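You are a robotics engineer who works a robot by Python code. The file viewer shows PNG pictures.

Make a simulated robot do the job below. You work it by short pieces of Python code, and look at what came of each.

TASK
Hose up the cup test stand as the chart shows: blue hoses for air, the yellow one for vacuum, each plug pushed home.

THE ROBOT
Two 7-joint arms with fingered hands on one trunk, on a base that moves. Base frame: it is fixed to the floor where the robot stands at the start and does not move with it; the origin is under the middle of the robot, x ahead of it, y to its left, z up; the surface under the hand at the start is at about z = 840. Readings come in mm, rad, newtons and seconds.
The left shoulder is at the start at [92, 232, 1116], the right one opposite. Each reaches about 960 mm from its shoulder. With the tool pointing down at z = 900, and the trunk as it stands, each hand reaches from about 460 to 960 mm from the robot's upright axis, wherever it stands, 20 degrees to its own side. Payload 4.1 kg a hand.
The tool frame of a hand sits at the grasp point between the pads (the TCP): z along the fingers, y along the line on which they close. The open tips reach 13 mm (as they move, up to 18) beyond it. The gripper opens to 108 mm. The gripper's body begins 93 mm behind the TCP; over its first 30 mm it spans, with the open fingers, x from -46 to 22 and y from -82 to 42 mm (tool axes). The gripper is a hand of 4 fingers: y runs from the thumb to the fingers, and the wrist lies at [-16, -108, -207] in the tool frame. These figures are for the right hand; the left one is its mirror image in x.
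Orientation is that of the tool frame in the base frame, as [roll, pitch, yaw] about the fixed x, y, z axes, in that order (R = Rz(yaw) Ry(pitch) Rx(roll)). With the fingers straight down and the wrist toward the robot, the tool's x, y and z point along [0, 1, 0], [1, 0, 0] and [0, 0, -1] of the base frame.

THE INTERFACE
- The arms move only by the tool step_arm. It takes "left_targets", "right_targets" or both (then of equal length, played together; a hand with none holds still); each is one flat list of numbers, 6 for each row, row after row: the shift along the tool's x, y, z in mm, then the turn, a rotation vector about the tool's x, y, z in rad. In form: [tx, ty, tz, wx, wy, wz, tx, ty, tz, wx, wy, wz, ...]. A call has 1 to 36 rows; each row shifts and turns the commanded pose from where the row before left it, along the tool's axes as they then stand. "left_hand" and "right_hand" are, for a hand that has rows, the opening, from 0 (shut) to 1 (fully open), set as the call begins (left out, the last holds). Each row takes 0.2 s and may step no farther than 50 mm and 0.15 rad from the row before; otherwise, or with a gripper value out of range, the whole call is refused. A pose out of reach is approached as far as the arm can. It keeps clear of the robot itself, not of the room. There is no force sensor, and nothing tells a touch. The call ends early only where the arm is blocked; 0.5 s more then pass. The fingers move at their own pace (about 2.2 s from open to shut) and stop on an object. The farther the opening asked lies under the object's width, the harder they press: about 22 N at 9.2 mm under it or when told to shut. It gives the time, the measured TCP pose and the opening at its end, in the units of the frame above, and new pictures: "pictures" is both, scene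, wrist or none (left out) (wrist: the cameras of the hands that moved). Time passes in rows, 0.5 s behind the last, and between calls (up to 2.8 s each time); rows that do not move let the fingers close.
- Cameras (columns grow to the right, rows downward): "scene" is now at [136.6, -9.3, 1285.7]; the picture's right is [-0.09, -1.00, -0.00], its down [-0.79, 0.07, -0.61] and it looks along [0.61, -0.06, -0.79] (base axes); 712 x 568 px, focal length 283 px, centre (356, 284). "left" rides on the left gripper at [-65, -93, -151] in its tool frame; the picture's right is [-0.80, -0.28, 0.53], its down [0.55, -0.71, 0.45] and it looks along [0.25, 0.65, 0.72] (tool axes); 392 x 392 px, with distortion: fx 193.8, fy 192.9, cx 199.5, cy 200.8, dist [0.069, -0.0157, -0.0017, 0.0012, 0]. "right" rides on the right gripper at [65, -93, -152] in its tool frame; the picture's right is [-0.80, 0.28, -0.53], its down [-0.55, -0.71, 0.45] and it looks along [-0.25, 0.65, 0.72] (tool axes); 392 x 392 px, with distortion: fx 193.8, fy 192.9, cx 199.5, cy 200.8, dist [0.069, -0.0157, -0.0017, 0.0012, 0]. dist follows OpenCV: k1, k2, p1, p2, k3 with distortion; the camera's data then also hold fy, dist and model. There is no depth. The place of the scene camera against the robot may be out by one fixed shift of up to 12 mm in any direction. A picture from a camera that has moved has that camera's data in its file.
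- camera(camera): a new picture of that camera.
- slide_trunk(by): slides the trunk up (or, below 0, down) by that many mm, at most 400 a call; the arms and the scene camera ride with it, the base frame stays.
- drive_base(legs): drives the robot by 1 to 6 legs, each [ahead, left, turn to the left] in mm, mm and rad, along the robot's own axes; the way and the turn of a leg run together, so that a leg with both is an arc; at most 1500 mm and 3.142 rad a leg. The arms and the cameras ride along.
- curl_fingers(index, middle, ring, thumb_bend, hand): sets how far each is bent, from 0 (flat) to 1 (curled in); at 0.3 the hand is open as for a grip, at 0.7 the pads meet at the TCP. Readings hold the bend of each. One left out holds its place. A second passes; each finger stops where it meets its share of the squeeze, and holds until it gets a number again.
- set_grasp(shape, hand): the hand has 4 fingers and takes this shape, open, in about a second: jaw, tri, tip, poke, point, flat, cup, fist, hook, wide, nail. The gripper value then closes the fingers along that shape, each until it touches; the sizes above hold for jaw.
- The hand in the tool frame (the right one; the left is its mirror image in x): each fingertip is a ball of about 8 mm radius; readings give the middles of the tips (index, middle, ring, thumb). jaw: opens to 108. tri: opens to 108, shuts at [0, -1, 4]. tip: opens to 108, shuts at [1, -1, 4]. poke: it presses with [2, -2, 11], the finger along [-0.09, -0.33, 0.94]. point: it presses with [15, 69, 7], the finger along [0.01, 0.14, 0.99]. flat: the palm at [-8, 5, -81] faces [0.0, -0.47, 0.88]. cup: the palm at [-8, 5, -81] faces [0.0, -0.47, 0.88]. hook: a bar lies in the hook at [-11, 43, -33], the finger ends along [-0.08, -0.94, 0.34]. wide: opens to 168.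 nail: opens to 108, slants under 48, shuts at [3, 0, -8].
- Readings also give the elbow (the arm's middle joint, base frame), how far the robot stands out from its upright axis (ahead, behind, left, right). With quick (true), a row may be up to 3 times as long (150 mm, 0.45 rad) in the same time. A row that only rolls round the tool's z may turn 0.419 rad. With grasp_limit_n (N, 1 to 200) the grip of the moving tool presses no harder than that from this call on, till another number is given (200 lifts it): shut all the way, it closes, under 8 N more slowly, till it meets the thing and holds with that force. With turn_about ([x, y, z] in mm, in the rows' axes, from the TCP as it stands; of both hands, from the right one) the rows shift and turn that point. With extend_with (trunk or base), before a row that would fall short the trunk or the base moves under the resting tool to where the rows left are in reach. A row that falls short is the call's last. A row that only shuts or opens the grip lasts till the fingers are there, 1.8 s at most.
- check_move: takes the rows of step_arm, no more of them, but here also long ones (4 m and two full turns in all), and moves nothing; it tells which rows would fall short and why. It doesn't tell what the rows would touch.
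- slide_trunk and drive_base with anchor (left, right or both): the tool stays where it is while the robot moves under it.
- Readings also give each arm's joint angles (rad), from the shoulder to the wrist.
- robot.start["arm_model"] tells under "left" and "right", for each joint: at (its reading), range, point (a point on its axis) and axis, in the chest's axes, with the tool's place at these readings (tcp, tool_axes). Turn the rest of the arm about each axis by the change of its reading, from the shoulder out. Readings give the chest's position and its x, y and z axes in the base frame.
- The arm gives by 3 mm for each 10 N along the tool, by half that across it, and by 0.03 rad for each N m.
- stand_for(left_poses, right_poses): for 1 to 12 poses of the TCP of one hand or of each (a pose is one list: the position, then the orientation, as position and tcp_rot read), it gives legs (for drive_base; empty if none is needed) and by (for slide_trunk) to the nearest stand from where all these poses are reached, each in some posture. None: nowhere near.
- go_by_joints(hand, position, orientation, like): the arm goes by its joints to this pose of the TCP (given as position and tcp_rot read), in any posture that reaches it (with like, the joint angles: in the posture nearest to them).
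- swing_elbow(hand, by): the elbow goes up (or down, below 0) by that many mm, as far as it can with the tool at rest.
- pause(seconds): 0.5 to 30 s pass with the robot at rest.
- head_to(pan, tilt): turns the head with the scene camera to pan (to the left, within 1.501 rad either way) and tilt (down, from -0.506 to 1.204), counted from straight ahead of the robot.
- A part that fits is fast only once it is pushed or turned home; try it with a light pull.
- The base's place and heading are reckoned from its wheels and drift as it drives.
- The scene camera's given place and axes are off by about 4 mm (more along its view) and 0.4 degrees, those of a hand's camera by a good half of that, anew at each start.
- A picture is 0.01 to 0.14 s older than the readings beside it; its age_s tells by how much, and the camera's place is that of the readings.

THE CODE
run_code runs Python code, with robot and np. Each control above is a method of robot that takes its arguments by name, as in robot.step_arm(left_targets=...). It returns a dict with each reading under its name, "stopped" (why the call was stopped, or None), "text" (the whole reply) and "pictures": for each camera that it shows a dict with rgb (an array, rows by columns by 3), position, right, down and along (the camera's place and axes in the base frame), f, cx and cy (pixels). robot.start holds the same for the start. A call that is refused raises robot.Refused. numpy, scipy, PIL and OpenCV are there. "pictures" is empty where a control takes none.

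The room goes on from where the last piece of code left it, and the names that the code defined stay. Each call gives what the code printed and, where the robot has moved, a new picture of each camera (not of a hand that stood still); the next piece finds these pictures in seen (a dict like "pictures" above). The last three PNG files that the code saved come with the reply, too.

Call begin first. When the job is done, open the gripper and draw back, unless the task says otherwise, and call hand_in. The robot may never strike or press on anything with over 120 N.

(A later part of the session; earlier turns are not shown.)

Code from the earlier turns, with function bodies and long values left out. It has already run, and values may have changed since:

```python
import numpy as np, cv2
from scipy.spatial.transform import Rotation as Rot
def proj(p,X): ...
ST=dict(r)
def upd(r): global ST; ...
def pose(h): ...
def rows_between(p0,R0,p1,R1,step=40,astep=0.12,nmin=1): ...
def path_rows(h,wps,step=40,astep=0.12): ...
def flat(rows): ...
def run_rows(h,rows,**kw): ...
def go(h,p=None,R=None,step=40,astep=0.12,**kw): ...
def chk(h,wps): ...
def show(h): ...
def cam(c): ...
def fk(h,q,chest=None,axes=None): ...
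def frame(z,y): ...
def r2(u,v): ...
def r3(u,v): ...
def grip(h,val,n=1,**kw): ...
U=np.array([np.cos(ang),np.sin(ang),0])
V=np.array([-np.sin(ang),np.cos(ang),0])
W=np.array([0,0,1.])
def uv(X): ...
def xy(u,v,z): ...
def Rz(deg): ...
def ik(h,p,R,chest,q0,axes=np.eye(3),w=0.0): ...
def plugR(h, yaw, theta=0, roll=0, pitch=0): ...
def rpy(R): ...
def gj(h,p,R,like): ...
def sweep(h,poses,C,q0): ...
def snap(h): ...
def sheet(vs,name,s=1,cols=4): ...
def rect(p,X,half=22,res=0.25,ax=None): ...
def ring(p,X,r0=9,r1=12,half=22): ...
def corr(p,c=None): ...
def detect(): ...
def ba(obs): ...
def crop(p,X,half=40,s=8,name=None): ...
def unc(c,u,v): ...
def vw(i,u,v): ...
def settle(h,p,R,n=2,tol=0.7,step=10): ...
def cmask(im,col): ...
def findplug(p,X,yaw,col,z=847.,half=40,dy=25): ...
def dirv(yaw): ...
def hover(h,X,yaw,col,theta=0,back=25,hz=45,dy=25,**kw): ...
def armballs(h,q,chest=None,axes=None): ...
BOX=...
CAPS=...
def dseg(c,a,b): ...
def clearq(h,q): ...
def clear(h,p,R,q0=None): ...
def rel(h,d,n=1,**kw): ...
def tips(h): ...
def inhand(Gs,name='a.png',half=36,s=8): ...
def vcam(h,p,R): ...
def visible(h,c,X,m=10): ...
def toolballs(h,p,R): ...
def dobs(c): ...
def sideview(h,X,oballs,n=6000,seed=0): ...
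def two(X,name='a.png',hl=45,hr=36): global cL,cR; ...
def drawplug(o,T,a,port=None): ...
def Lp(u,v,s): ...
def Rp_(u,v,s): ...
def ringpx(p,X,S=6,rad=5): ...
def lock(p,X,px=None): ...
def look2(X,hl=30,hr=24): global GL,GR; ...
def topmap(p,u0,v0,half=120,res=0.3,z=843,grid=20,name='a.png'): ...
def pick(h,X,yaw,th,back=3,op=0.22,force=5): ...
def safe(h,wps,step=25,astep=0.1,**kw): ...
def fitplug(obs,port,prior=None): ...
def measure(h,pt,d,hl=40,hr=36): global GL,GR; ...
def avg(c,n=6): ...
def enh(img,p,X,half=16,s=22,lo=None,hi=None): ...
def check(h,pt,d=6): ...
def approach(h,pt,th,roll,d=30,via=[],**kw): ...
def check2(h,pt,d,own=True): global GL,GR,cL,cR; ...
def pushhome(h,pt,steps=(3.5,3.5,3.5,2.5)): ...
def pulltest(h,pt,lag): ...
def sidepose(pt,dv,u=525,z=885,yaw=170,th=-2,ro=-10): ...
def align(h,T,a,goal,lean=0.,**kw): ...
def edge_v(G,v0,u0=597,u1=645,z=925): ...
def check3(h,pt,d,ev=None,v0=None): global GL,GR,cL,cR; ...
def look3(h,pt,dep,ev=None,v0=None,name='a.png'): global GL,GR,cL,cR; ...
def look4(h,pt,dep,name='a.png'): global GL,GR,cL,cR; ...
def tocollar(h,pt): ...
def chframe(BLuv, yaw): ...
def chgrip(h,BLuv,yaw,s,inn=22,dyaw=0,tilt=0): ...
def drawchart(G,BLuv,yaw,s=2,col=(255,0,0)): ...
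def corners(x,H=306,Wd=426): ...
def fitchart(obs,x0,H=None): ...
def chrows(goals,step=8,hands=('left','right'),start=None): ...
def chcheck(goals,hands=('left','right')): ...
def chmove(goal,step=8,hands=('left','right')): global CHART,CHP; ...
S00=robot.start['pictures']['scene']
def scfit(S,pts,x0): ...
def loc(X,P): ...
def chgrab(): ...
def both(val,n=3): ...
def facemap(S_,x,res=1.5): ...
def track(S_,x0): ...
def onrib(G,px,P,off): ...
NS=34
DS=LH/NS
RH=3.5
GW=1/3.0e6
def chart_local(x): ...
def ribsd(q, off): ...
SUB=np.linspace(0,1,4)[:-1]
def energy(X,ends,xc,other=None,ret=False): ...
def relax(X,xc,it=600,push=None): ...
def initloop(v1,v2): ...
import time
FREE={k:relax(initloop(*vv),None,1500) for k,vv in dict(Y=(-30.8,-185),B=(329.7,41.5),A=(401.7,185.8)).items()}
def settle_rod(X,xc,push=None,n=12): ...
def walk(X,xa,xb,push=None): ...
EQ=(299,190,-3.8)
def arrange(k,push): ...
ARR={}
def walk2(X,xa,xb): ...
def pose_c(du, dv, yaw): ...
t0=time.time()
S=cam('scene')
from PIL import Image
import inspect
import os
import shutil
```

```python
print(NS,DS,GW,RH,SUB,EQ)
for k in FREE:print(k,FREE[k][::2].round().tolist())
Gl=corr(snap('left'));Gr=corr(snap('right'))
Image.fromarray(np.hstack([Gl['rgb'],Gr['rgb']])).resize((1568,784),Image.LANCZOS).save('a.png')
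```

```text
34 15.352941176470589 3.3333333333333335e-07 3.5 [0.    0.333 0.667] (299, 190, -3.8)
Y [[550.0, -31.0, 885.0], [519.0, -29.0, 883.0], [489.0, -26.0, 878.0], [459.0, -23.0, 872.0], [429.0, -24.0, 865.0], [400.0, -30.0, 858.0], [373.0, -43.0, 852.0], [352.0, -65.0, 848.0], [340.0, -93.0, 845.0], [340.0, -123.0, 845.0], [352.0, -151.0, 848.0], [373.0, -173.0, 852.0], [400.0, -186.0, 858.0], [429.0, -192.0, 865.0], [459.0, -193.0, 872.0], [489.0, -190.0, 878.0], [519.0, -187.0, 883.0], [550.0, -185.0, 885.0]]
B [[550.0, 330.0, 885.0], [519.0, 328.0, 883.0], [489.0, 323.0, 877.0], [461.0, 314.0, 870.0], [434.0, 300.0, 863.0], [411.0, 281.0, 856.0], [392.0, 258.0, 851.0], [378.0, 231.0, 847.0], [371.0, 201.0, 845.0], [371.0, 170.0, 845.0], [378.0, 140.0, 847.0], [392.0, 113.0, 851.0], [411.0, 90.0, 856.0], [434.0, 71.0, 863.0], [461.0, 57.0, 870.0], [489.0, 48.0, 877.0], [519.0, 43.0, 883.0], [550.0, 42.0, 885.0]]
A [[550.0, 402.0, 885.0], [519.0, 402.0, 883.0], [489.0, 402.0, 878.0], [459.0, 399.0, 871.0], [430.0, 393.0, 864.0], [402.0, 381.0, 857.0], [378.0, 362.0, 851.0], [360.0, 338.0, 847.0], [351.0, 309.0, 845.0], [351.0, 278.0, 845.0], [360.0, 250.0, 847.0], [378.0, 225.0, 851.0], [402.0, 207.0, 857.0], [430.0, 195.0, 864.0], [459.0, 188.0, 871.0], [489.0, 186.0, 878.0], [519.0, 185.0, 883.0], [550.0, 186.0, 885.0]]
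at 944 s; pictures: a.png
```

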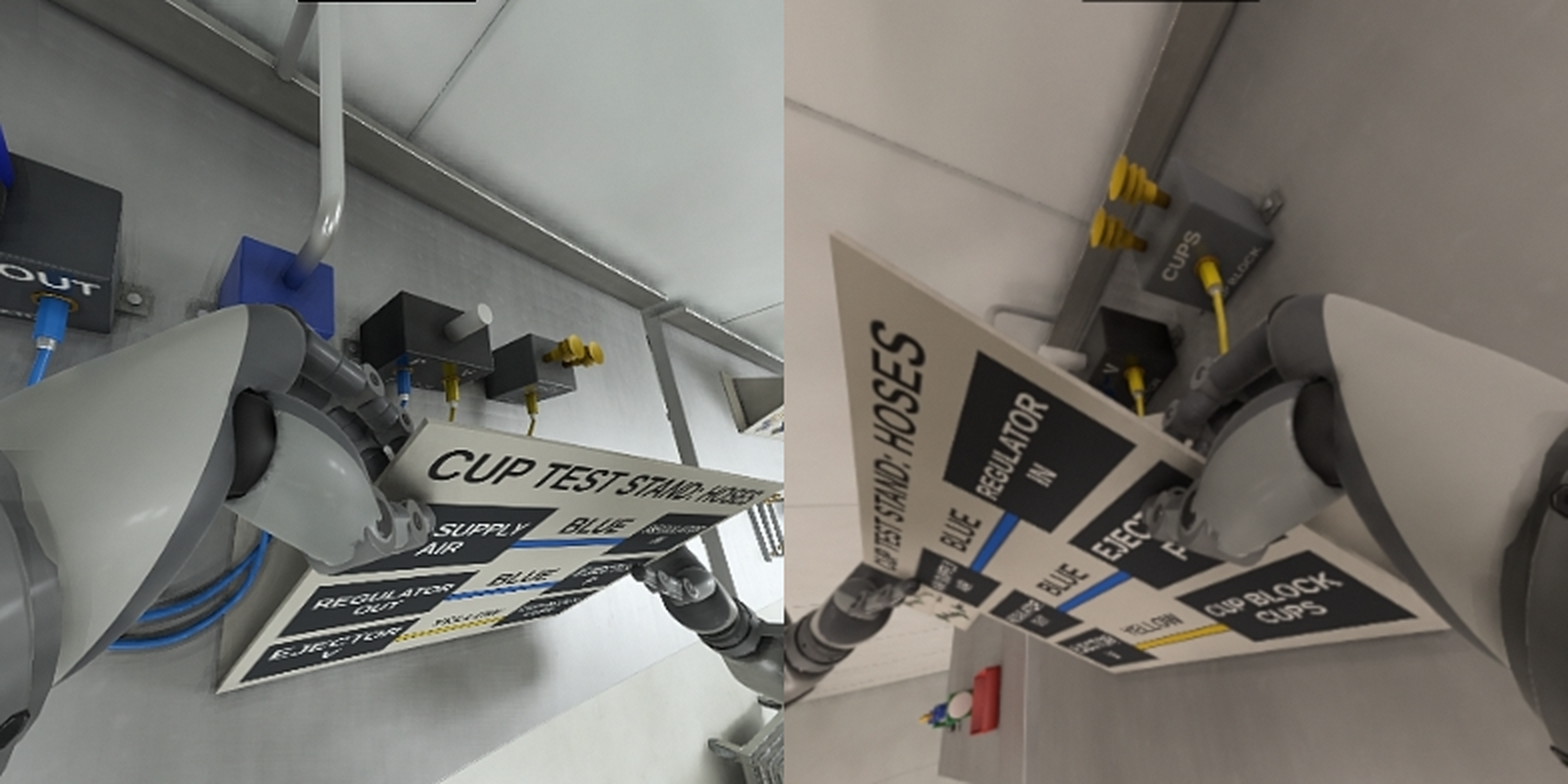

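```python
import time
from scipy.linalg import cho_factor,cho_solve
SUB2=np.array([0,.25,.5,.75])
def quad(a,b,na,nb):
    # distance to the quadrant a<0,b<0
    out=(a>0)&(b>0);d=np.where(out,np.hypot(a,b),np.maximum(a,b))
    n=np.where(out[:,None],(a[:,None]*na+b[:,None]*nb)/(np.abs(d)[:,None]+1e-9),np.where((a>b)[:,None],na,nb));return d,n
def en2(X,xc,obs,pin=None,ret=False):
    E,G_=energy(X,None,None);kc=1e-4
    if pin is not None:
        i,P_=pin;d=X[i]-P_;E+=.5*kc*d@d;G_[i]+=kc*d
        if xc is None and ret:return kc*d
    if xc is None:return E,G_
    o,M=chart_local(xc);Y=(X[:-1,None]*(1-SUB2)[None,:,None]+X[1:,None]*SUB2[None,:,None]).reshape(-1,3);q=(Y-o)@M.T;gq=np.zeros_like(q)
    e=np.array([0.952,0,0.305]);de=(q-[182,0,2])@e
    for off,side in obs:   # side +1: hose stays right of the rib
        d,n=quad(de+2,side*(q[:,1]-off),e,np.array([0,side,0.]));pen=np.maximum(0,6-d);E+=.5*kc*(pen**2).sum();gq-=kc*pen[:,None]*n
    nf=np.array([0.873,0,-0.488]);sd=np.where(q[:,1]<210,-1.,1.)
    d,n=quad(q@nf-4,np.abs(q[:,1]-210.5)-210.5,nf,sd[:,None]*np.array([0,1.,0]));pen=np.maximum(0,4-d);E+=.5*kc*(pen**2).sum();gq-=kc*pen[:,None]*n
    gy=gq@M
    if ret:
        ce=o+M.T@[75,210,0];return gy.sum(0)*1e5,np.cross(Y-ce,gy).sum(0)[2]*1e5
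    gy=gy.reshape(NS,len(SUB2),3);G_[:-1]+=(gy*(1-SUB2)[None,:,None]).sum(1);G_[1:]+=(gy*SUB2[None,:,None]).sum(1)
    return E,G_
NV=3*(NS-1);II=np.arange(NV)
def newton(X,xc,obs,pin=None,it=80):
    X=X.copy();lam=1e-6;E,G_=en2(X,xc,obs,pin)
    for k in range(it):
        H=np.zeros((NV,NV));g=G_[1:-1].ravel()
        for c in range(15):
            dx=np.zeros(NV);dx[c::15]=1e-4;Y=X.copy();Y[1:-1]+=dx.reshape(-1,3);dg=(en2(Y,xc,obs,pin)[1][1:-1].ravel()-g)/1e-4
            nd=II//3;col=nd+((c//3-nd+2)%5-2);ok=(col>=0)&(col<NS-1);H[II[ok],(3*col+c%3)[ok]]=dg[ok]
        H=(H+H.T)/2
        for j in range(14):
            try:s=-cho_solve(cho_factor(H+lam*np.eye(NV)),g)
            except Exception:lam*=4;continue
            Y=X.copy();Y[1:-1]+=s.reshape(-1,3);E2,G2=en2(Y,xc,obs,pin)
            if E2>E: # second-order correction for stretch
                s2=-cho_solve(cho_factor(H+lam*np.eye(NV)+2e-5*np.eye(NV)),G2[1:-1].ravel());Y[1:-1]+=s2.reshape(-1,3);E2,G2=en2(Y,xc,obs,pin)
            if E2<=E:X,E,G_=Y,E2,G2;lam=max(lam/4,1e-9);break
            lam*=4
        if np.abs(G_[1:-1]).max()<2e-8:break
    return X
def pose_m(du,dv,yaw):
    o,M=chart_local((353,234,-4.1));c=o+M.T@[47,210,0]+[du,dv,0];_,M2=chart_local((0,0,yaw));b=c-M2.T@[47,210,0];return (b[0],b[1],yaw)
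LAY=dict(Bl=('B',[(84,-1)]),Br=('B',[(84,1),(338,-1)]),Yl=('Y',[(84,1),(338,-1)]),Yr=('Y',[(338,1)]),A=('A',[(84,-1)]))
def init(l):
    k,obs=LAY[l];X=FREE[k];sg={'Bl':1,'Br':-1,'Yl':1,'Yr':-1,'A':0}[l]
    for s in (.33,.66,1):X=newton(X,None,obs,(17,FREE[k][17]+np.array([35*s*s*abs(sg),sg*110*s,0])),40)
    return X
t0=time.time();X0={l:init(l) for l in LAY};print(time.time()-t0)
CUR={}
for l in LAY:
    X=newton(X0[l],EQ,LAY[l][1]);CUR[l]=X;F,T=en2(X,EQ,LAY[l][1],ret=True);print(l,F.round(),round(T),X[17].round(),time.time()-t0)
```

```text
0.4363720417022705
Bl [-19. -23.  -6.] -102 [370. 215. 846.] 0.6355011463165283
Br [-40.  27. -13.] 8338 [483. 109. 846.] 0.9281215667724609
Yl [ -8. -23.  -2.] -3083 [338. -64. 845.] 1.1469807624816895
Yr [-28.  17.  -9.] -2135 [ 406. -230.  848.] 1.4363980293273926
A [0. 0. 0.] 0 [349. 294. 845.] 1.4558327198028564
at 944 s; pictures: none, as the robot has not moved
```

```python
def path(X,xa,xb,obs):
    xa=np.array(xa,float);xb=np.array(xb,float);n=int(max(1,np.ceil((np.hypot(*(xb-xa)[:2])+abs(xb[2]-xa[2])*4)/25)))
    for i in range(n):X=newton(X,xa+(xb-xa)*(i+1)/n,obs,it=12 if i<n-1 else 60)
    return X
RES={};t0=time.time()
offs=[(-42*np.cos(a),-42*np.sin(a)) for a in np.radians([-40,0,25,50])]
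for (du,dv) in offs[1:3]:
  for l in LAY:
    obs=LAY[l][1];xa=pose_m(du,dv,-4);Xa=path(CUR[l],EQ,xa,obs)
    for seq in([-4,4,12,20],[-12,-20,-28]):
        X=Xa;xp=xa
        for yw in seq:
            xb=pose_m(du,dv,yw);X=path(X,xp,xb,obs);xp=xb;RES[(round(du),round(dv),yw,l)]=(X,)+en2(X,xb,obs,ret=True)
  print(round(du),round(dv),time.time()-t0)
  for yw in(-28,-20,-12,-4,4,12,20):print(yw,' '.join('%s %s %d|'%(l,RES[(round(du),round(dv),yw,l)][1].round().astype(int).tolist(),RES[(round(du),round(dv),yw,l)][2]/100) for l in LAY))
```

```text
-42 0 13.166195631027222
-28 Bl [-76, -49, -6] 17| Br [-7169, 3853, -2608] 29944| Yl [-6, -11, 0] -12| Yr [-15, 8, -6] -19| A [-5, -9, 0] 6|
-20 Bl [-65, -23, -13] 33| Br [-1763, 675, -605] 6689| Yl [-10, -18, -1] -24| Yr [-15, 8, -5] -19| A [-4, -3, 1] 7|
-12 Bl [-43, -25, -12] 15| Br [-156, 56, -53] 487| Yl [-16, -27, -3] -42| Yr [-16, 10, -6] -18| A [0, 0, 0] 0|
-4 Bl [-35, -20, -11] 21| Br [-34, 23, -11] 67| Yl [-28, -34, -8] -66| Yr [-19, 13, -6] -16| A [0, 0, 0] 0|
4 Bl [-28, -20, -9] 19| Br [-32, 20, -10] 61| Yl [-18, -8, -6] -28| Yr [-27, 24, -8] -11| A [0, 0, 0] 0|
12 Bl [-27, -16, -9] 27| Br [-31, 14, -9] 54| Yl [-33, -10, -11] -62| Yr [-50, 47, -10] -3| A [0, 0, 0] 0|
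20 Bl [-25, -14, -9] 30| Br [-26, 12, -7] 47| Yl [-421, -156, -144] -1115| Yr [-62, 51, 2] -22| A [0, 0, 0] 0|
-38 -18 22.85482358932495
-28 Bl [-63, -62, 1] -3| Br [-8912, 4758, -3237] 38611| Yl [-4, -7, 0] -7| Yr [-27, 18, -10] -36| A [-2, -4, 0] 2|
-20 Bl [-65, -44, -9] 13| Br [-2494, 945, -854] 9915| Yl [-7, -14, 0] -16| Yr [-28, 20, -11] -33| A [0, 0, 0] 0|
-12 Bl [-51, -25, -14] 25| Br [-297, 90, -99] 1017| Yl [-11, -25, -2] -33| Yr [-31, 25, -11] -26| A [0, 0, 0] 0|
-4 Bl [-36, -24, -11] 17| Br [-39, 25, -13] 84| Yl [-24, -35, -7] -61| Yr [-35, 32, -12] -18| A [0, 0, 0] 0|
4 Bl [-28, -21, -9] 18| Br [-33, 24, -10] 66| Yl [-25, -15, -8] -42| Yr [-42, 39, -12] -10| A [0, 0, 0] 0|
12 Bl [-24, -18, -9] 22| Br [-32, 16, -9] 58| Yl [-33, -11, -10] -56| Yr [-55, 42, -14] -10| A [0, 0, 0] 0|
20 Bl [-22, -15, -8] 25| Br [-30, 13, -8] 52| Yl [-354, -131, -120] -861| Yr [-78, 50, -10] -30| A [0, 0, 0] 0|
at 944 s; pictures: none, as the robot has not moved
```

```python
t0=time.time()
for a in(-15,-30,-45,-60):
  du,dv=-42*np.cos(np.radians(a)),-42*np.sin(np.radians(a))
  for l in ['Bl','Yl','Yr']:
    obs=LAY[l][1];xa=pose_m(du,dv,-4);Xa=path(RES[(-42,0,-4,l)][0],pose_m(-42,0,-4),xa,obs)
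    for seq in([-4,0,4,8,12],[-8]):
        X=Xa;xp=xa
        for yw in seq:
            xb=pose_m(du,dv,yw);X=path(X,xp,xb,obs);xp=xb;RES[(round(du),round(dv),yw,l)]=(X,)+en2(X,xb,obs,ret=True)
  print(round(du),round(dv),time.time()-t0)
  for yw in(-8,-4,0,4,8,12):print(yw,' '.join('%s %s %d|'%(l,RES[(round(du),round(dv),yw,l)][1].round().astype(int).tolist(),RES[(round(du),round(dv),yw,l)][2]/100) for l in ['Bl','Yl','Yr']))
fig=np.full((700,1400,3),255,np.uint8)
def plot(ax,keys,cols):
    P=lambda u,v:(int(ax+(430-v)*0.9),int((620-u)*0.9+50))
    for k,c in zip(keys,cols):
        X=RES[k][0];cv2.polylines(fig,[np.array([P(*x[:2]) for x in X])],False,c,2)
    xb=pose_m(*keys[0][:3]);o,M=chart_local(xb)
    for a,b in[((0,0),(0,421)),((0,84),(175,84)),((0,338),(175,338))]:
        cv2.line(fig,P(*(o+M.T@[a[0],a[1],0])[:2]),P(*(o+M.T@[b[0],b[1],0])[:2]),(0,0,0),1)
plot(0,[(-42,0,-4,l) for l in('Bl','Yl','Yr')],[(0,0,255),(200,180,0),(255,100,0)])
plot(700,[(-36,21,0,l) for l in('Bl','Yl','Yr')],[(0,0,255),(200,180,0),(255,100,0)])
Image.fromarray(fig[:420]).save('a.png')
```

```text
-41 11 3.8241381645202637
-8 Bl [-39, -20, -12] 21| Yl [-24, -33, -6] -59| Yr [-19, 17, -7] -15|
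-4 Bl [-34, -22, -10] 17| Yl [-31, -34, -9] -70| Yr [-21, 16, -7] -17|
0 Bl [-32, -21, -10] 20| Yl [-18, -9, -6] -28| Yr [-26, 26, -8] -11|
4 Bl [-31, -17, -10] 26| Yl [-17, -5, -5] -23| Yr [-35, 41, -10] -1|
8 Bl [-29, -18, -10] 25| Yl [-22, -6, -7] -36| Yr [-42, 43, -11] -1|
12 Bl [-27, -18, -10] 25| Yl [-40, -11, -13] -81| Yr [-52, 47, -3] -11|
-36 21 8.06120753288269
-8 Bl [-40, -19, -12] 23| Yl [-29, -33, -8] -66| Yr [-21, 25, -8] -13|
-4 Bl [-37, -18, -11] 24| Yl [-36, -32, -11] -76| Yr [-26, 30, -9] -12|
0 Bl [-33, -19, -11] 23| Yl [-40, -32, -13] -81| Yr [-32, 39, -10] -4|
4 Bl [-31, -20, -10] 23| Yl [-17, -4, -6] -25| Yr [-33, 46, -9] 6|
8 Bl [-30, -19, -10] 25| Yl [-13, -2, -4] -25| Yr [-35, 51, -9] 14|
12 Bl [-30, -17, -10] 30| Yl [-48, -10, -16] -108| Yr [-46, 51, 0] -7|
-30 30 12.423238754272461
-8 Bl [-41, -17, -12] 26| Yl [-36, -30, -10] -73| Yr [-26, 35, -10] -10|
-4 Bl [-37, -19, -11] 23| Yl [-41, -27, -13] -79| Yr [-29, 38, -10] -7|
0 Bl [-35, -19, -11] 25| Yl [-25, -9, -8] -40| Yr [-35, 41, -11] -7|
4 Bl [-33, -18, -11] 27| Yl [-11, -1, -4] -17| Yr [-36, 49, -10] 5|
8 Bl [-31, -20, -11] 26| Yl [-25, -4, -8] -52| Yr [-37, 57, -5] 9|
12 Bl [-30, -20, -11] 27| Yl [-101, -21, -33] -245| Yr [-45, 55, 1] -9|
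-21 36 18.379099130630493
-8 Bl [-42, -11, -13] 35| Yl [-18, 1, -6] -28| Yr [-29, 37, -11] -13|
-4 Bl [-38, -19, -12] 25| Yl [-18, -1, -6] -27| Yr [-31, 43, -11] -5|
0 Bl [-35, -22, -11] 23| Yl [-21, -1, -7] -37| Yr [-36, 49, -12] -1|
4 Bl [-34, -20, -11] 26| Yl [-27, -5, -9] -51| Yr [-43, 56, -12] 3|
8 Bl [-33, -18, -11] 31| Yl [-60, -11, -19] -135| Yr [-50, 61, -5] -8|
12 Bl [-32, -21, -11] 29| Yl [-265, -58, -85] -696| Yr [-45, 60, 2] -9|
at 944 s; pictures: a.png
```

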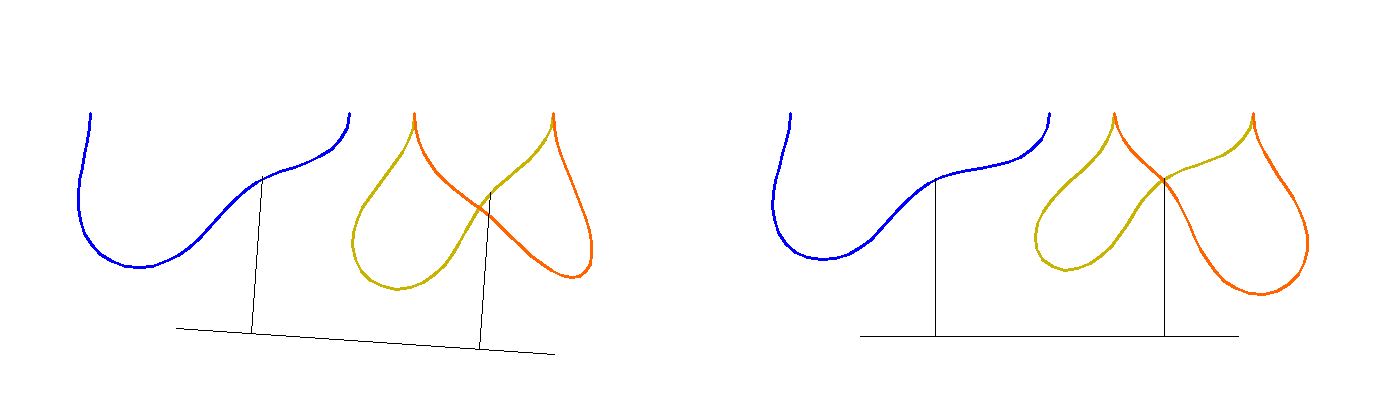

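```python
t0=time.time();AR={}
xc=pose_m(-40,0,-4);o,M=chart_local(xc);e=M.T@[0.952,0,0.305]
for k,off,idx in(('Y',338,(13,15,17,19,21)),('B',84,(17,19,21,23))):
  for i in idx:
    X=FREE[k];s=''
    P0=o+M.T@[186-0.32*200,off,200]
    for f_ in(.25,.5,.75,1):X=newton(X,None,[],(i,FREE[k][i]*(1-f_)+P0*f_+[0,0,40*np.sin(np.pi*f_)]),25)
    for h in(200,180,160,140,120,100):
        P_=o+M.T@[186-0.32*h,off,h];X=newton(X,None,[],(i,P_),40);F=en2(X,None,[],(i,P_),ret=True)*1e5
        t=X[i+1]-X[i-1];ed=M.T@[-0.305,0,0.952];n=np.cross(t,ed);n/=np.linalg.norm(n);n*=np.sign(n@e);N=-F@n;mu=np.linalg.norm(F+N*n)/N
        AR[k,i,h]=X;s+=' h%d %s mu%.2f|'%(h,F.round().astype(int).tolist(),mu)
    print(k,i,s)
print(time.time()-t0)
```

```text
Y 13  h200 [137, 96, -196] mu201.18| h180 [53, 49, -89] mu13.31| h160 [-7, 12, -17] mu0.92| h140 [-32, -4, 11] mu0.91| h120 [-44, -11, 21] mu1.10| h100 [-51, -16, 25] mu0.99|
Y 15  h200 [19, 18, -53] mu13.25| h180 [-12, 4, -11] mu0.43| h160 [-27, -1, 8] mu0.75| h140 [-37, -5, 19] mu1.05| h120 [-45, -8, 25] mu1.09| h100 [-49, -10, 25] mu0.95|
Y 17  h200 [-2, 1, -25] mu2.43| h180 [-18, 0, -2] mu0.21| h160 [-29, 0, 12] mu0.85| h140 [-37, -1, 21] mu1.08| h120 [-45, -1, 27] mu1.11| h100 [-51, -2, 25] mu1.03|
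Y 19  h200 [14, -12, -47] mu12.11| h180 [-14, -2, -9] mu0.26| h160 [-28, 2, 10] mu0.78| h140 [-38, 4, 20] mu1.05| h120 [-46, 5, 26] mu1.09| h100 [-51, 8, 26] mu1.00|
Y 21  h200 [125, -79, -182] mu-45.57| h180 [40, -35, -74] mu15.24| h160 [-14, -6, -9] mu0.29| h140 [-35, 5, 14] mu0.97| h120 [-47, 10, 24] mu1.07| h100 [-54, 15, 26] mu0.96|
B 17  h200 [60, 114, -122] mu49.15| h180 [18, 64, -57] mu6.13| h160 [-8, 31, -19] mu1.60| h140 [-21, 15, -1] mu0.54| h120 [-29, 9, 7] mu0.63| h100 [-32, 7, 9] mu0.65|
B 19  h200 [28, 6, -79] mu-24.13| h180 [-3, 8, -29] mu2.38| h160 [-19, 8, -6] mu0.37| h140 [-28, 7, 6] mu0.63| h120 [-35, 7, 12] mu0.77| h100 [-35, 8, 9] mu0.73|
B 21  h200 [111, -99, -196] mu-22.13| h180 [41, -47, -91] mu27.56| h160 [-7, -10, -25] mu1.45| h140 [-27, 4, 1] mu0.49| h120 [-38, 11, 11] mu0.80| h100 [-43, 13, 11] mu0.85|
B 23  h200 [252, -234, -384] mu565.95| h180 [171, -178, -257] mu39.63| h160 [93, -116, -147] mu13.53| h140 [24, -55, -60] mu4.06| h120 [-23, -8, -9] mu0.08| h100 [-44, 13, 8] mu0.85|
3.0406811237335205
at 944 s; pictures: none, as the robot has not moved
```

```python
upd(robot.step_arm(left_targets=[0.]*6*5,right_targets=[0.]*6*5,left_hand=0.0,right_hand=0.0,grasp_limit_n=20))
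print(tips('left'));print(tips('right'))
print(track(cam('scene'),(322,215,-4)))
print(pose_m(-40,-8,6),pose_m(-40,-8,0),pose_m(-36,0,2))
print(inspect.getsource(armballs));print(BOX,CAPS);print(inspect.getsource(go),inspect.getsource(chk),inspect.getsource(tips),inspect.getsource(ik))
print(ST['right_joint angles'],[j['range'] for j in robot.start['arm_model']['right']['joints']] if 'joints' in robot.start['arm_model']['right'] else robot.start['arm_model']['right'])
```

```text
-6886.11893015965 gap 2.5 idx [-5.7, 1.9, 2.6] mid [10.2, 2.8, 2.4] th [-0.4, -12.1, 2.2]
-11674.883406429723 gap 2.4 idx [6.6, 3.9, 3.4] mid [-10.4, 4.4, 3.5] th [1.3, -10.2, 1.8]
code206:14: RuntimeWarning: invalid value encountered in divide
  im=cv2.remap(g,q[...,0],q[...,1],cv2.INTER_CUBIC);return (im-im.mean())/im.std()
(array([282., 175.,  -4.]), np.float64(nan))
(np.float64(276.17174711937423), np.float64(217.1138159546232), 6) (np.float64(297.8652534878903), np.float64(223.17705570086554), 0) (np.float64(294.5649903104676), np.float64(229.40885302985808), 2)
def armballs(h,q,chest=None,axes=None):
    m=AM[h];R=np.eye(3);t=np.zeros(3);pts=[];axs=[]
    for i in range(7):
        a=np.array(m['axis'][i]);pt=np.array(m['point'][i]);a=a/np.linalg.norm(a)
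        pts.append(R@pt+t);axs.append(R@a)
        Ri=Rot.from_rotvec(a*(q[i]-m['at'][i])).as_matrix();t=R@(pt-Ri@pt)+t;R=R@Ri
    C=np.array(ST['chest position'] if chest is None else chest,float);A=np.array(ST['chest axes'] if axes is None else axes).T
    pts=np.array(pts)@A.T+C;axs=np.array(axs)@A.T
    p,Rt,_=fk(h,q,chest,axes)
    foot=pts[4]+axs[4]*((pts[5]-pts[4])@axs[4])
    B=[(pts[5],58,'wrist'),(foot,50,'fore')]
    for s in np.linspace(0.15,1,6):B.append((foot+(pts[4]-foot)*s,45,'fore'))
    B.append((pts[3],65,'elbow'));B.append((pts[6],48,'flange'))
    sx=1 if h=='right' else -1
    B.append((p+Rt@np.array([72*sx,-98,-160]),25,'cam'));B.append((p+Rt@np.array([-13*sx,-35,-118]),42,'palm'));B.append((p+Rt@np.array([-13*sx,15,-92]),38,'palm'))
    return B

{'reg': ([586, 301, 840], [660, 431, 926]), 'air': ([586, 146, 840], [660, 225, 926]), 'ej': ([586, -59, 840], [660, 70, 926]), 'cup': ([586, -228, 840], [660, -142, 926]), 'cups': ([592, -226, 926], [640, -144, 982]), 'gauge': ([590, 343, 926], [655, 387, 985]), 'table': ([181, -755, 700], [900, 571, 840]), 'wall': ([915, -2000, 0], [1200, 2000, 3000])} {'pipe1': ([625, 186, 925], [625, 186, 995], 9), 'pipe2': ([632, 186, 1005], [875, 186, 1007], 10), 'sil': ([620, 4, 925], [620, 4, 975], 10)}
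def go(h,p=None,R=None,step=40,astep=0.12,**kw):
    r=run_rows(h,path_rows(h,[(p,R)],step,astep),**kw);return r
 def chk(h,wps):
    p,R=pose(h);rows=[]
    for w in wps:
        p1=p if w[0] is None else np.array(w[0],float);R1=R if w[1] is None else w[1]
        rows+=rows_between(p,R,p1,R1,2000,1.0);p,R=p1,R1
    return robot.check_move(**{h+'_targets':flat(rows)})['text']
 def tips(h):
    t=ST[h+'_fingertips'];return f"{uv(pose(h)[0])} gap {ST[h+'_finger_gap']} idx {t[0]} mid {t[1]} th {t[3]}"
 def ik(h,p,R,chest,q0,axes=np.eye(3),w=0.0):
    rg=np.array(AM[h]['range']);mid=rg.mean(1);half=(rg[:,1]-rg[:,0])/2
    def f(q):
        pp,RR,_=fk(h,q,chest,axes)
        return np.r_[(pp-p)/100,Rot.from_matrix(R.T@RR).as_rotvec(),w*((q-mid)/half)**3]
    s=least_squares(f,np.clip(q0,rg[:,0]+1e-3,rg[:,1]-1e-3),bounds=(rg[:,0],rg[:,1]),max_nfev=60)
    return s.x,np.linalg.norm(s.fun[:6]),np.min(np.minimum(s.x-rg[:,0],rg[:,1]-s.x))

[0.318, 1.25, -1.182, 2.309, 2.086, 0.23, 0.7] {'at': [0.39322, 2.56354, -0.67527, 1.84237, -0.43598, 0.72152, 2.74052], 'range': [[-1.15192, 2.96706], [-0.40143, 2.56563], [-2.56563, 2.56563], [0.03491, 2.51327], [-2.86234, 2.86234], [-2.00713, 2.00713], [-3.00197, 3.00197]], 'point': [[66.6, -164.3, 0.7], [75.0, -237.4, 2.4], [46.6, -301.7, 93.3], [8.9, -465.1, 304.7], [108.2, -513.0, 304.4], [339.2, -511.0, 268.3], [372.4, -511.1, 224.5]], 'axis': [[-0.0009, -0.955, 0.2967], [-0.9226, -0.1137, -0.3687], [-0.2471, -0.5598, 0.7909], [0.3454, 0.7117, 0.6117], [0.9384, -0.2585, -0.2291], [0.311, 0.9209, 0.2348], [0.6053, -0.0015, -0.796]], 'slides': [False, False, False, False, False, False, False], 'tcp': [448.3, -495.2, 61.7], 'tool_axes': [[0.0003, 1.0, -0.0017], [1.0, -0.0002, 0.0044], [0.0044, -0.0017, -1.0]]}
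at 946 s; pictures: scene, right, left
```

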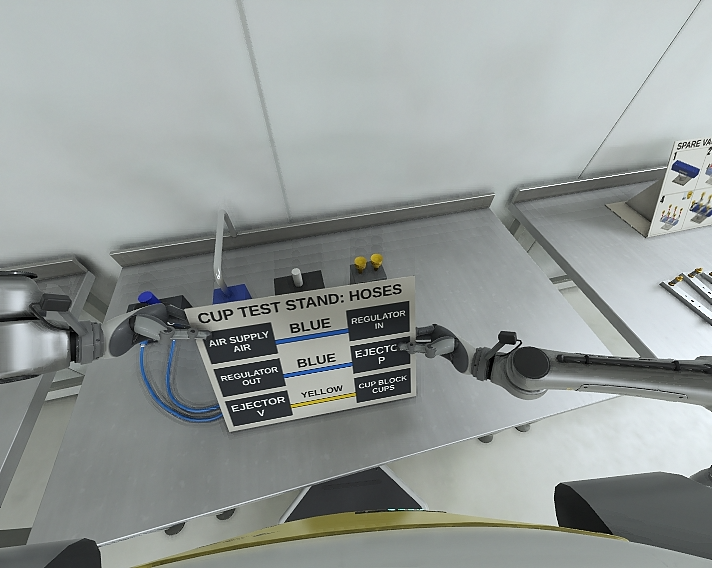

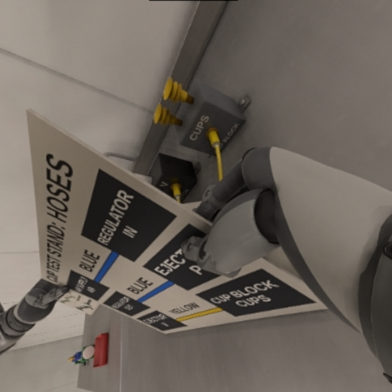

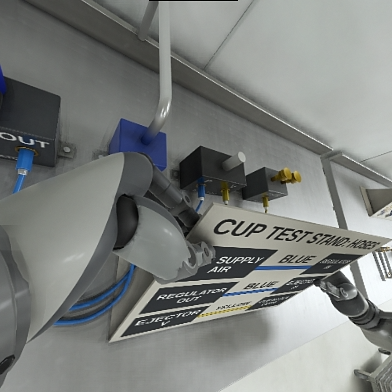

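```python
F=np.stack([U,V,W],1)
import types,dis
used=set('S Gl Gr f k X0 l X T RES offs du dv obs xa Xa seq xp xb yw a fig AR xc o M e off idx i s P0 f_ h P_ t ed n N mu quad newton init path plot II NV CUR LAY'.split())
def gl(co):
    r={x.argval for x in dis.get_instructions(co) if x.opname=='LOAD_GLOBAL'}
    for c in co.co_consts:
        if isinstance(c,types.CodeType):r|=gl(c)
    return r
for nm_,fn_ in list(globals().items()):
    if isinstance(fn_,types.FunctionType) and fn_.__code__.co_filename.startswith('code'):
        z_=gl(fn_.__code__)&used
        if z_:print(nm_,z_)
print(tips('left'));print(tips('right'))
print(track(cam('scene'),(322,215,-4)))
```

```text
path {'newton'}
en2 {'quad'}
newton {'II', 'NV'}
init {'newton', 'LAY'}
plot {'RES', 'fig'}
[ 445.467  174.371 1056.4  ] gap 2.5 idx [-5.7, 1.9, 2.6] mid [10.2, 2.8, 2.4] th [-0.4, -12.1, 2.2]
[ 372.677 -186.837  972.2  ] gap 2.4 idx [6.6, 3.9, 3.4] mid [-10.4, 4.4, 3.5] th [1.3, -10.2, 1.8]
(array([319.3, 213.6,  -3.5]), np.float64(0.007))
at 946 s; pictures: none, as the robot has not moved
```

```python
CHP=np.array([326,206,-4.0])
print(chcheck([(300,223,1)])[:200])
chmove((300,223,1),step=6)
print(track(cam('scene'),(295,230,1)))
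for val in(0.12,0.3,0.55):
    grip('right',val,n=4);print(val,tips('right'),track(cam('scene'),(295,230,0)))
```

```text
every row is in reach
left fingertips at the last pose, as now bent (base frame): [[392.0, 258.0, 1058.0], [385.0, 265.0, 1045.0], [375.0, 273.0, 1032.0], [377.0, 259.0, 1061.0]]
right fingertips at t
left [ 423.  202. 1056.] [ 1.41  1.73 -2.13  2.23 -2.57 -0.18 -0.74] [(141, 'palm', 'gauge'), (168, 'palm', 'reg')]
right [ 381. -165.  972.] [ 0.42  1.21 -1.23  2.28  2.12  0.17  0.68] [(78, 'palm', 'table'), (98, 'palm', 'table')]
(array([294. , 229.9,   1.5]), np.float64(0.009))
0.12 [ 380.988 -165.734  971.9  ] gap 13.0 idx [7.4, 13.6, 3.9] mid [-10.5, 14.3, 3.7] th [-0.7, -15.0, 2.7] (array([293.9, 231.5,   1. ]), np.float64(0.01))
0.3 [ 381.101 -165.65   971.8  ] gap 31.4 idx [9.1, 22.8, 3.9] mid [-10.2, 24.6, 4.9] th [-2.1, -24.7, 2.8] (array([293.9, 231.5,   1. ]), np.float64(0.01))
0.55 [ 381.032 -165.437  971.9  ] gap 56.8 idx [8.7, 36.7, 5.0] mid [-10.6, 36.2, 4.4] th [-4.7, -36.9, 2.9] (array([294.3, 235.3,  -0.4]), np.float64(0.01))
at 954 s; pictures: scene, right, left
```

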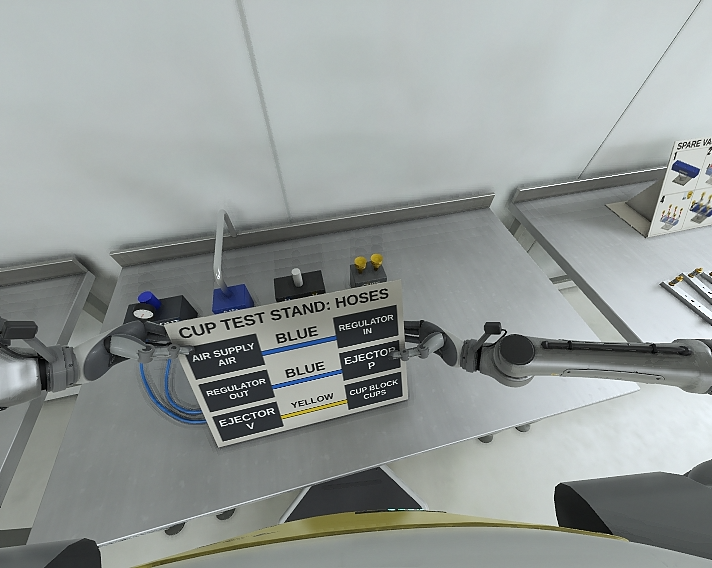

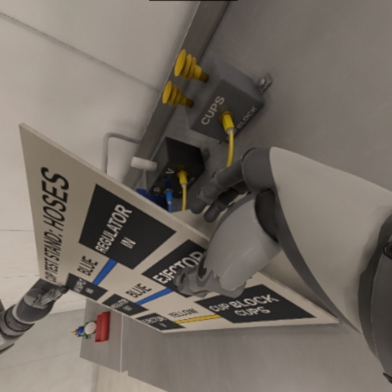

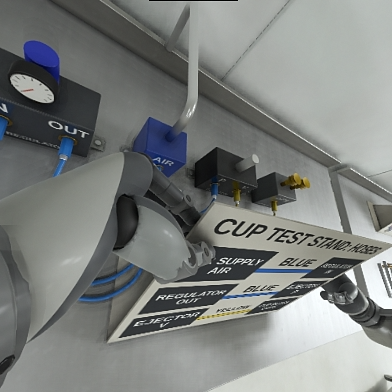

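```python
p_,R_=pose('right');safe('right',[(p_-100*R_[:,2],R_)],step=15)
print(track(cam('scene'),(295,235,0)))
upd(robot.set_grasp(shape='point',hand='right'));print(ST['right_fingertips'],[ (k_,ST[k_]) for k_ in ST if k_.startswith('right') and 'bend' in k_])
print(track(cam('scene'),(295,235,0)))
def palmR(yaw=0,pitch=0,roll=0):
    R=np.stack([U,-W,V],1)
    return Rot.from_rotvec(W*np.radians(yaw)).as_matrix()@Rot.from_rotvec(-U*np.radians(pitch)).as_matrix()@Rot.from_rotvec(V*np.radians(roll)).as_matrix()@R
TIP=np.array(ST['right_fingertips'][0],float)
for yaw_,pitch_,roll_ in[(0,0,0),(0,10,0),(0,10,20),(0,10,-20),(-15,10,0),(-15,10,20)]:
    R_=palmR(yaw_,pitch_,roll_);print(yaw_,pitch_,roll_,uv(R_[:,1]).round(2),uv(R_[:,2]).round(2))
    for tp in[(525,-140,858),(440,-150,975)]:
        p_=xy(*tp)-R_@TIP;q_,e_,m_=ik('right',p_,R_,ST['chest position'],ST['right_joint angles'],w=0.002);print('  ',q_.round(2),round(e_,3),round(m_,2),clearq('right',q_))
```

```text
right [ 374.89 -264.72  971.5 ] [-0.15  1.11 -0.44  2.13  2.12 -0.42  0.63] gap 56.9 [(77, 'palm', 'table'), (97, 'palm', 'table')]
(array([294.3, 235.2,  -0.7]), np.float64(0.005))
[[15.3, 71.3, -1.3], [-10.7, -8.2, -58.8], [-27.0, -11.3, -60.4], [11.3, 35.8, -27.3]] [('right_bend', [0.26, 0.98, 0.96, 0.95])]
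(array([294.3, 235. ,  -0.7]), np.float64(0.005))
0 0 0 [ 0.  0. -1.] [0. 1. 0.]
   [ 0.72  0.9  -1.13  1.79  1.91 -0.77  1.97] 0.0 0.73 [(35, 'palm', 'table'), (52, 'palm', 'cup'), (59, 'palm', 'cups')]
   [ 0.79  1.22 -1.17  2.27  1.86 -0.64  2.25] 0.0 0.24 [(3, 'palm', 'chart'), (29, 'palm', 'chart'), (73, 'flange', 'chart')]
0 10 0 [ 0.   -0.17 -0.98] [ 0.    0.98 -0.17]
   [ 0.92  0.93 -1.39  1.89  1.7  -0.65  2.27] 0.0 0.62 [(25, 'fore', 'chart'), (50, 'palm', 'table'), (52, 'palm', 'cup')]
   [ 0.83  1.18 -1.18  2.35  1.55 -0.76  2.58] 0.0 0.16 [(-8, 'palm', 'chart'), (16, 'palm', 'chart'), (55, 'flange', 'chart')]
0 10 20 [-0.34 -0.16 -0.93] [-0.    0.98 -0.17]
   [ 0.93  0.81 -1.25  1.65  1.98 -0.99  2.3 ] 0.0 0.7 [(17, 'palm', 'cups'), (32, 'palm', 'cup'), (35, 'flange', 'cups')]
   [ 1.16  1.13 -1.43  2.14  2.09 -0.79  2.49] 0.0 0.38 [(-10, 'palm', 'chart'), (4, 'palm', 'chart'), (44, 'flange', 'chart')]
0 10 -20 [ 0.34 -0.16 -0.93] [ 0.    0.98 -0.17]
   [ 1.42  0.83 -2.17  1.98  2.25  0.15  1.66] 0.0 0.4 [(24, 'fore', 'chart'), (37, 'palm', 'table'), (38, 'flange', 'chart')]
   [ 0.46  1.14 -0.97  2.46  1.11 -0.77  2.47] 0.0 0.06 [(-3, 'palm', 'chart'), (33, 'palm', 'chart'), (78, 'cam', 'chart')]
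-15 10 0 [-0.04 -0.17 -0.98] [ 0.25  0.95 -0.17]
   [ 1.52  0.77 -2.21  1.97  2.37  0.13  2.12] 0.0 0.36 [(5, 'fore', 'chart'), (26, 'flange', 'chart'), (35, 'fore', 'chart')]
   [ 0.46  1.05 -0.85  2.46  1.15 -0.96  2.96] 0.0 0.05 [(-6, 'palm', 'chart'), (24, 'palm', 'chart'), (66, 'flange', 'chart')]
-15 10 20 [-0.37 -0.07 -0.93] [ 0.25  0.95 -0.17]
   [ 1.17  0.9  -1.66  1.8   2.13 -0.49  2.45] 0.0 0.55 [(28, 'fore', 'chart'), (42, 'palm', 'cups'), (52, 'palm', 'cup')]
   [ 1.37  1.18 -1.78  2.29  1.91 -0.38  2.81] 0.0 0.19 [(-12, 'palm', 'chart'), (9, 'palm', 'chart'), (50, 'flange', 'chart')]
at 958 s; pictures: scene, right
```

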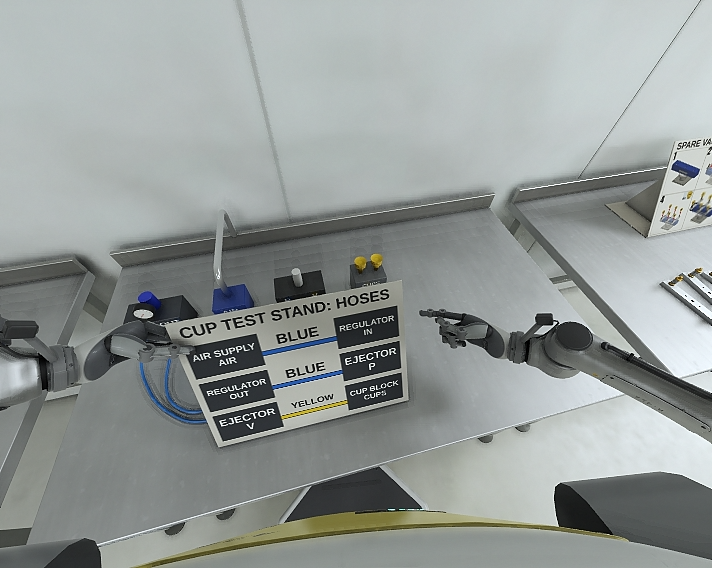

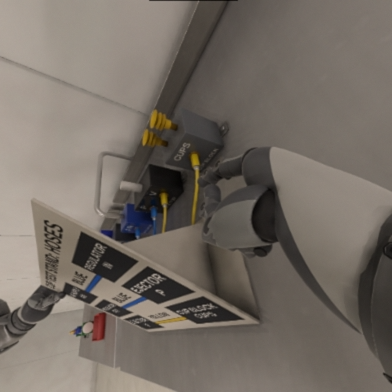

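```python
CHP=np.array([300,227,-1.0]);CHART={k_:uv(v_) for k_,v_ in corners(CHP).items()}
def tippose(tp,R):return xy(*tp)-R@TIP,R
R_=palmR(0,3,0)
print(chk('right',[tippose((500,-275,940),R_)])[:120])
safe('right',[tippose((500,-275,940),R_)],step=20,astep=0.08)
G=corr(snap('right'))
def big(G,name='a.png',lines=(),sc=3,gam=0.7):
    im=cv2.resize(np.clip(255*(G['rgb']/255.)**gam,0,255).astype(np.uint8),None,fx=sc,fy=sc,interpolation=cv2.INTER_CUBIC)
    for P,c in lines:
        for q in (proj(G,np.array(P)@F.T)+0.5)*sc:cv2.circle(im,(int(q[0]),int(q[1])),2,c,-1)
    Image.fromarray(im).save(name)
def ribpts(xc,off):
    o,M=chart_local(xc);return np.array([o+M.T@[182-0.32*h,off,h] for h in range(0,201,20)])
XY_=path(CUR['Yl'],EQ,CHP,LAY['Yl'][1]);print(XY_[15::2].round())
big(G,lines=[(XY_,(255,0,0)),(ribpts(CHP,338),(0,255,0))])
```

```text
every row is in reach
right fingertips at the last pose, as now bent (base frame): [[535.0, -198.0, 943.0], [517.0, -255
right [ 484.175 -270.234 1011.3  ] [ 0.7   1.22 -0.98  1.89  2.13 -0.94  1.84] gap 0.2 [(126, 'palm', 'table'), (139, 'palm', 'chart')]
[[ 358.    5.  845.]
 [ 357.  -26.  849.]
 [ 372.  -52.  855.]
 [ 395.  -70.  863.]
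 [ 421.  -85.  871.]
 [ 447.  -99.  877.]
 [ 470. -119.  882.]
 [ 489. -143.  884.]
 [ 509. -166.  885.]
 [ 534. -182.  885.]]
at 961 s; pictures: scene, right, a.png
```

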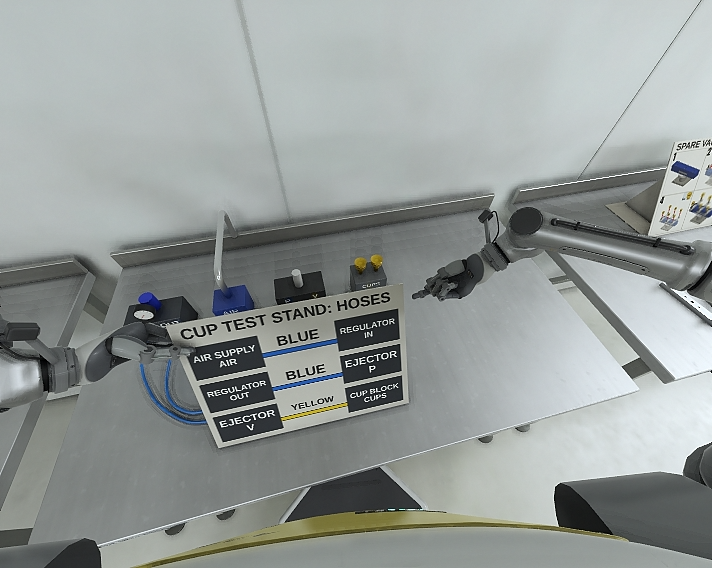

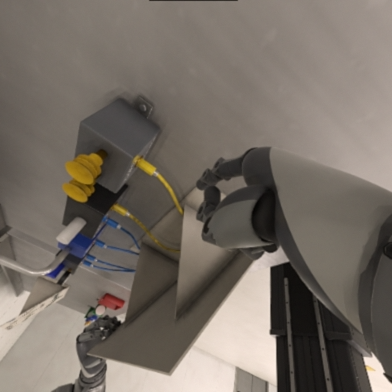

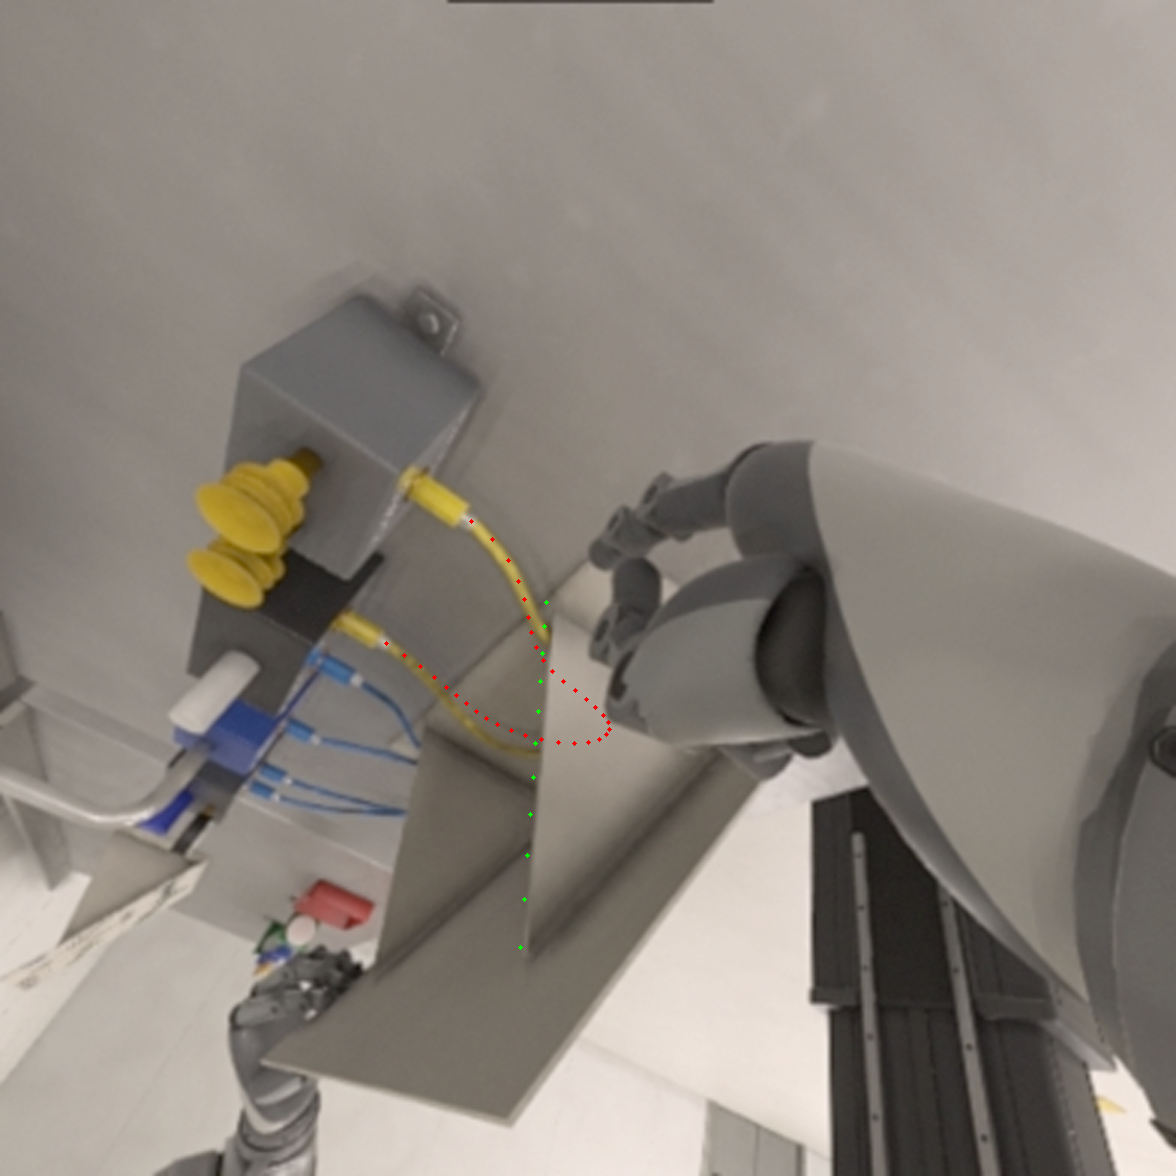

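```python
en2_base=en2;CAP=None
def en2(X,xc,obs,pin=None,ret=False):
    r=en2_base(X,xc,obs,pin,ret)
    if ret or CAP is None:return r
    E,G_=r;a,b,rad=CAP;Y=(X[:-1,None]*(1-SUB2)[None,:,None]+X[1:,None]*SUB2[None,:,None]).reshape(-1,3)
    tt=np.clip((Y-a)@(b-a)/((b-a)@(b-a)),0,1);d=Y-(a+tt[:,None]*(b-a));l=np.linalg.norm(d,axis=1);pen=np.maximum(0,rad-l);E+=.5e-4*(pen**2).sum()
    gy=(-1e-4*pen[:,None]*d/l[:,None]).reshape(NS,4,3);G_[:-1]+=(gy*(1-SUB2)[None,:,None]).sum(1);G_[1:]+=(gy*SUB2[None,:,None]).sum(1);return E,G_
def simlift(X,xc,obs,wps,off,dirn=np.array([0,-90.,0])):
    global CAP
    wps=np.array(wps,float);o,M=chart_local(xc)
    for a,b in zip(wps[:-1],wps[1:]):
        n=int(np.ceil(np.linalg.norm(b-a)/5))
        for i in range(n):
            c=a+(b-a)*(i+1)/n;CAP=(c,c+dirn,13);X=newton(X,xc,obs,it=6 if i<n-1 else 30)
        q=(X-o)@M.T;sg=np.sign(q[:,1]-off);j=np.where(sg[:-1]!=sg[1:])[0][-1]
        Y=(X[:-1,None]*(1-SUB2)[None,:,None]+X[1:,None]*SUB2[None,:,None]).reshape(-1,3);dd=np.array([dseg(y,c,c+dirn) for y in Y]);k=dd.argmin()
        print(b,'finger contact',Y[k].round(),'node',k/4,'d',dd[k].round(),'rib node',j,'h',q[j,2].round(),'F',en2(X,xc,obs,ret=True)[0].round(),'tip',X[17].round())
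    CAP=None;return X
XL=simlift(XY_,CHP,LAY['Yl'][1],[(510,-140,857),(506,-138,885),(494,-136,912),(480,-136,936),(467,-140,958),(458,-148,978),(456,-155,995),(460,-160,1010)],338)
XL2=newton(XL,CHP,LAY['Yl'][1]);print(en2(XL2,CHP,LAY['Yl'][1],ret=True),XL2[15:28:2].round())
```

```text
[ 506. -138.  885.] finger contact [ 511. -174.  896.] node 31.25 d 12.0 rib node 25 h 97.0 F [-19. -20.  -6.] tip [362. -36. 926.]
[ 494. -136.  912.] finger contact [ 503. -172.  918.] node 30.0 d 11.0 rib node 22 h 144.0 F [-10.  -9.  -2.] tip [377. -52. 970.]
[ 480. -136.  936.] finger contact [ 490. -166.  941.] node 28.25 d 11.0 rib node 21 h 156.0 F [-8. -6. -1.] tip [384. -60. 982.]
[ 467. -140.  958.] finger contact [ 478. -163.  962.] node 26.5 d 12.0 rib node 20 h 168.0 F [-6. -4. -0.] tip [393. -67. 997.]
[ 458. -148.  978.] finger contact [ 467. -161.  986.] node 24.75 d 12.0 rib node 19 h 178.0 F [-3. -2. -1.] tip [ 400.  -78. 1010.]
[ 456. -155.  995.] finger contact [ 466. -166. 1002.] node 23.75 d 12.0 rib node 18 h 185.0 F [-0. -0. -0.] tip [ 408.  -91. 1020.]
[ 460. -160. 1010.] finger contact [ 448. -123.  956.] node 24.5 d 66.0 rib node 23 h 128.0 F [-19. -11.  -6.] tip [379. -40. 969.]
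(array([-23.012, -20.034,  -7.26 ]), np.float64(-4468.0719641733995)) [[ 356.  -13.  897.]
 [ 360.  -34.  918.]
 [ 377.  -55.  933.]
 [ 400.  -74.  939.]
 [ 426.  -92.  938.]
 [ 449. -111.  930.]
 [ 468. -132.  919.]]
at 961 s; pictures: none, as the robot has not moved
```

```python
R_=palmR(0,3,0)
wps=[tippose((508,-240,880),R_),tippose((508,-215,859),R_)]
print(chk('right',wps+[tippose((508,-140,858),R_)])[:60])
safe('right',wps,step=15)
def ftip(h='right',i=0):
    p,R=pose(h);return uv(p+R@np.array(ST[h+'_fingertips'][i])).round(1)
print(ftip())
G1=corr(snap('right'))
safe('right',[tippose((508,-140,858),R_)],step=8);print(ftip(),ST['right_bend'])
G=corr(snap('right'))
big(G,lines=[(ribpts(CHP,338),(0,255,0))])
```

```text
every row is in reach
right fingertips at the last pose, as 
right [ 494.267 -233.826  952.8  ] [ 0.67  1.08 -1.04  1.82  2.02 -0.88  1.84] gap 0.2 [(67, 'palm', 'table'), (108, 'palm', 'cup')]
right [ 493.311 -211.135  928.6  ] [ 0.67  1.03 -1.08  1.82  1.95 -0.83  1.89] gap 0.2 [(44, 'palm', 'table'), (91, 'palm', 'table')]
[ 508.5 -214.8  861.4]
right [ 490.481 -134.677  929.7  ] [ 0.74  0.94 -1.19  1.9   1.79 -0.72  2.11] gap 0.2 [(43, 'palm', 'table'), (48, 'fore', 'chart')]
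[ 505.  -138.2  862.4] [0.28, 0.99, 1.0, 0.99]
at 966 s; pictures: scene, right, a.png
```

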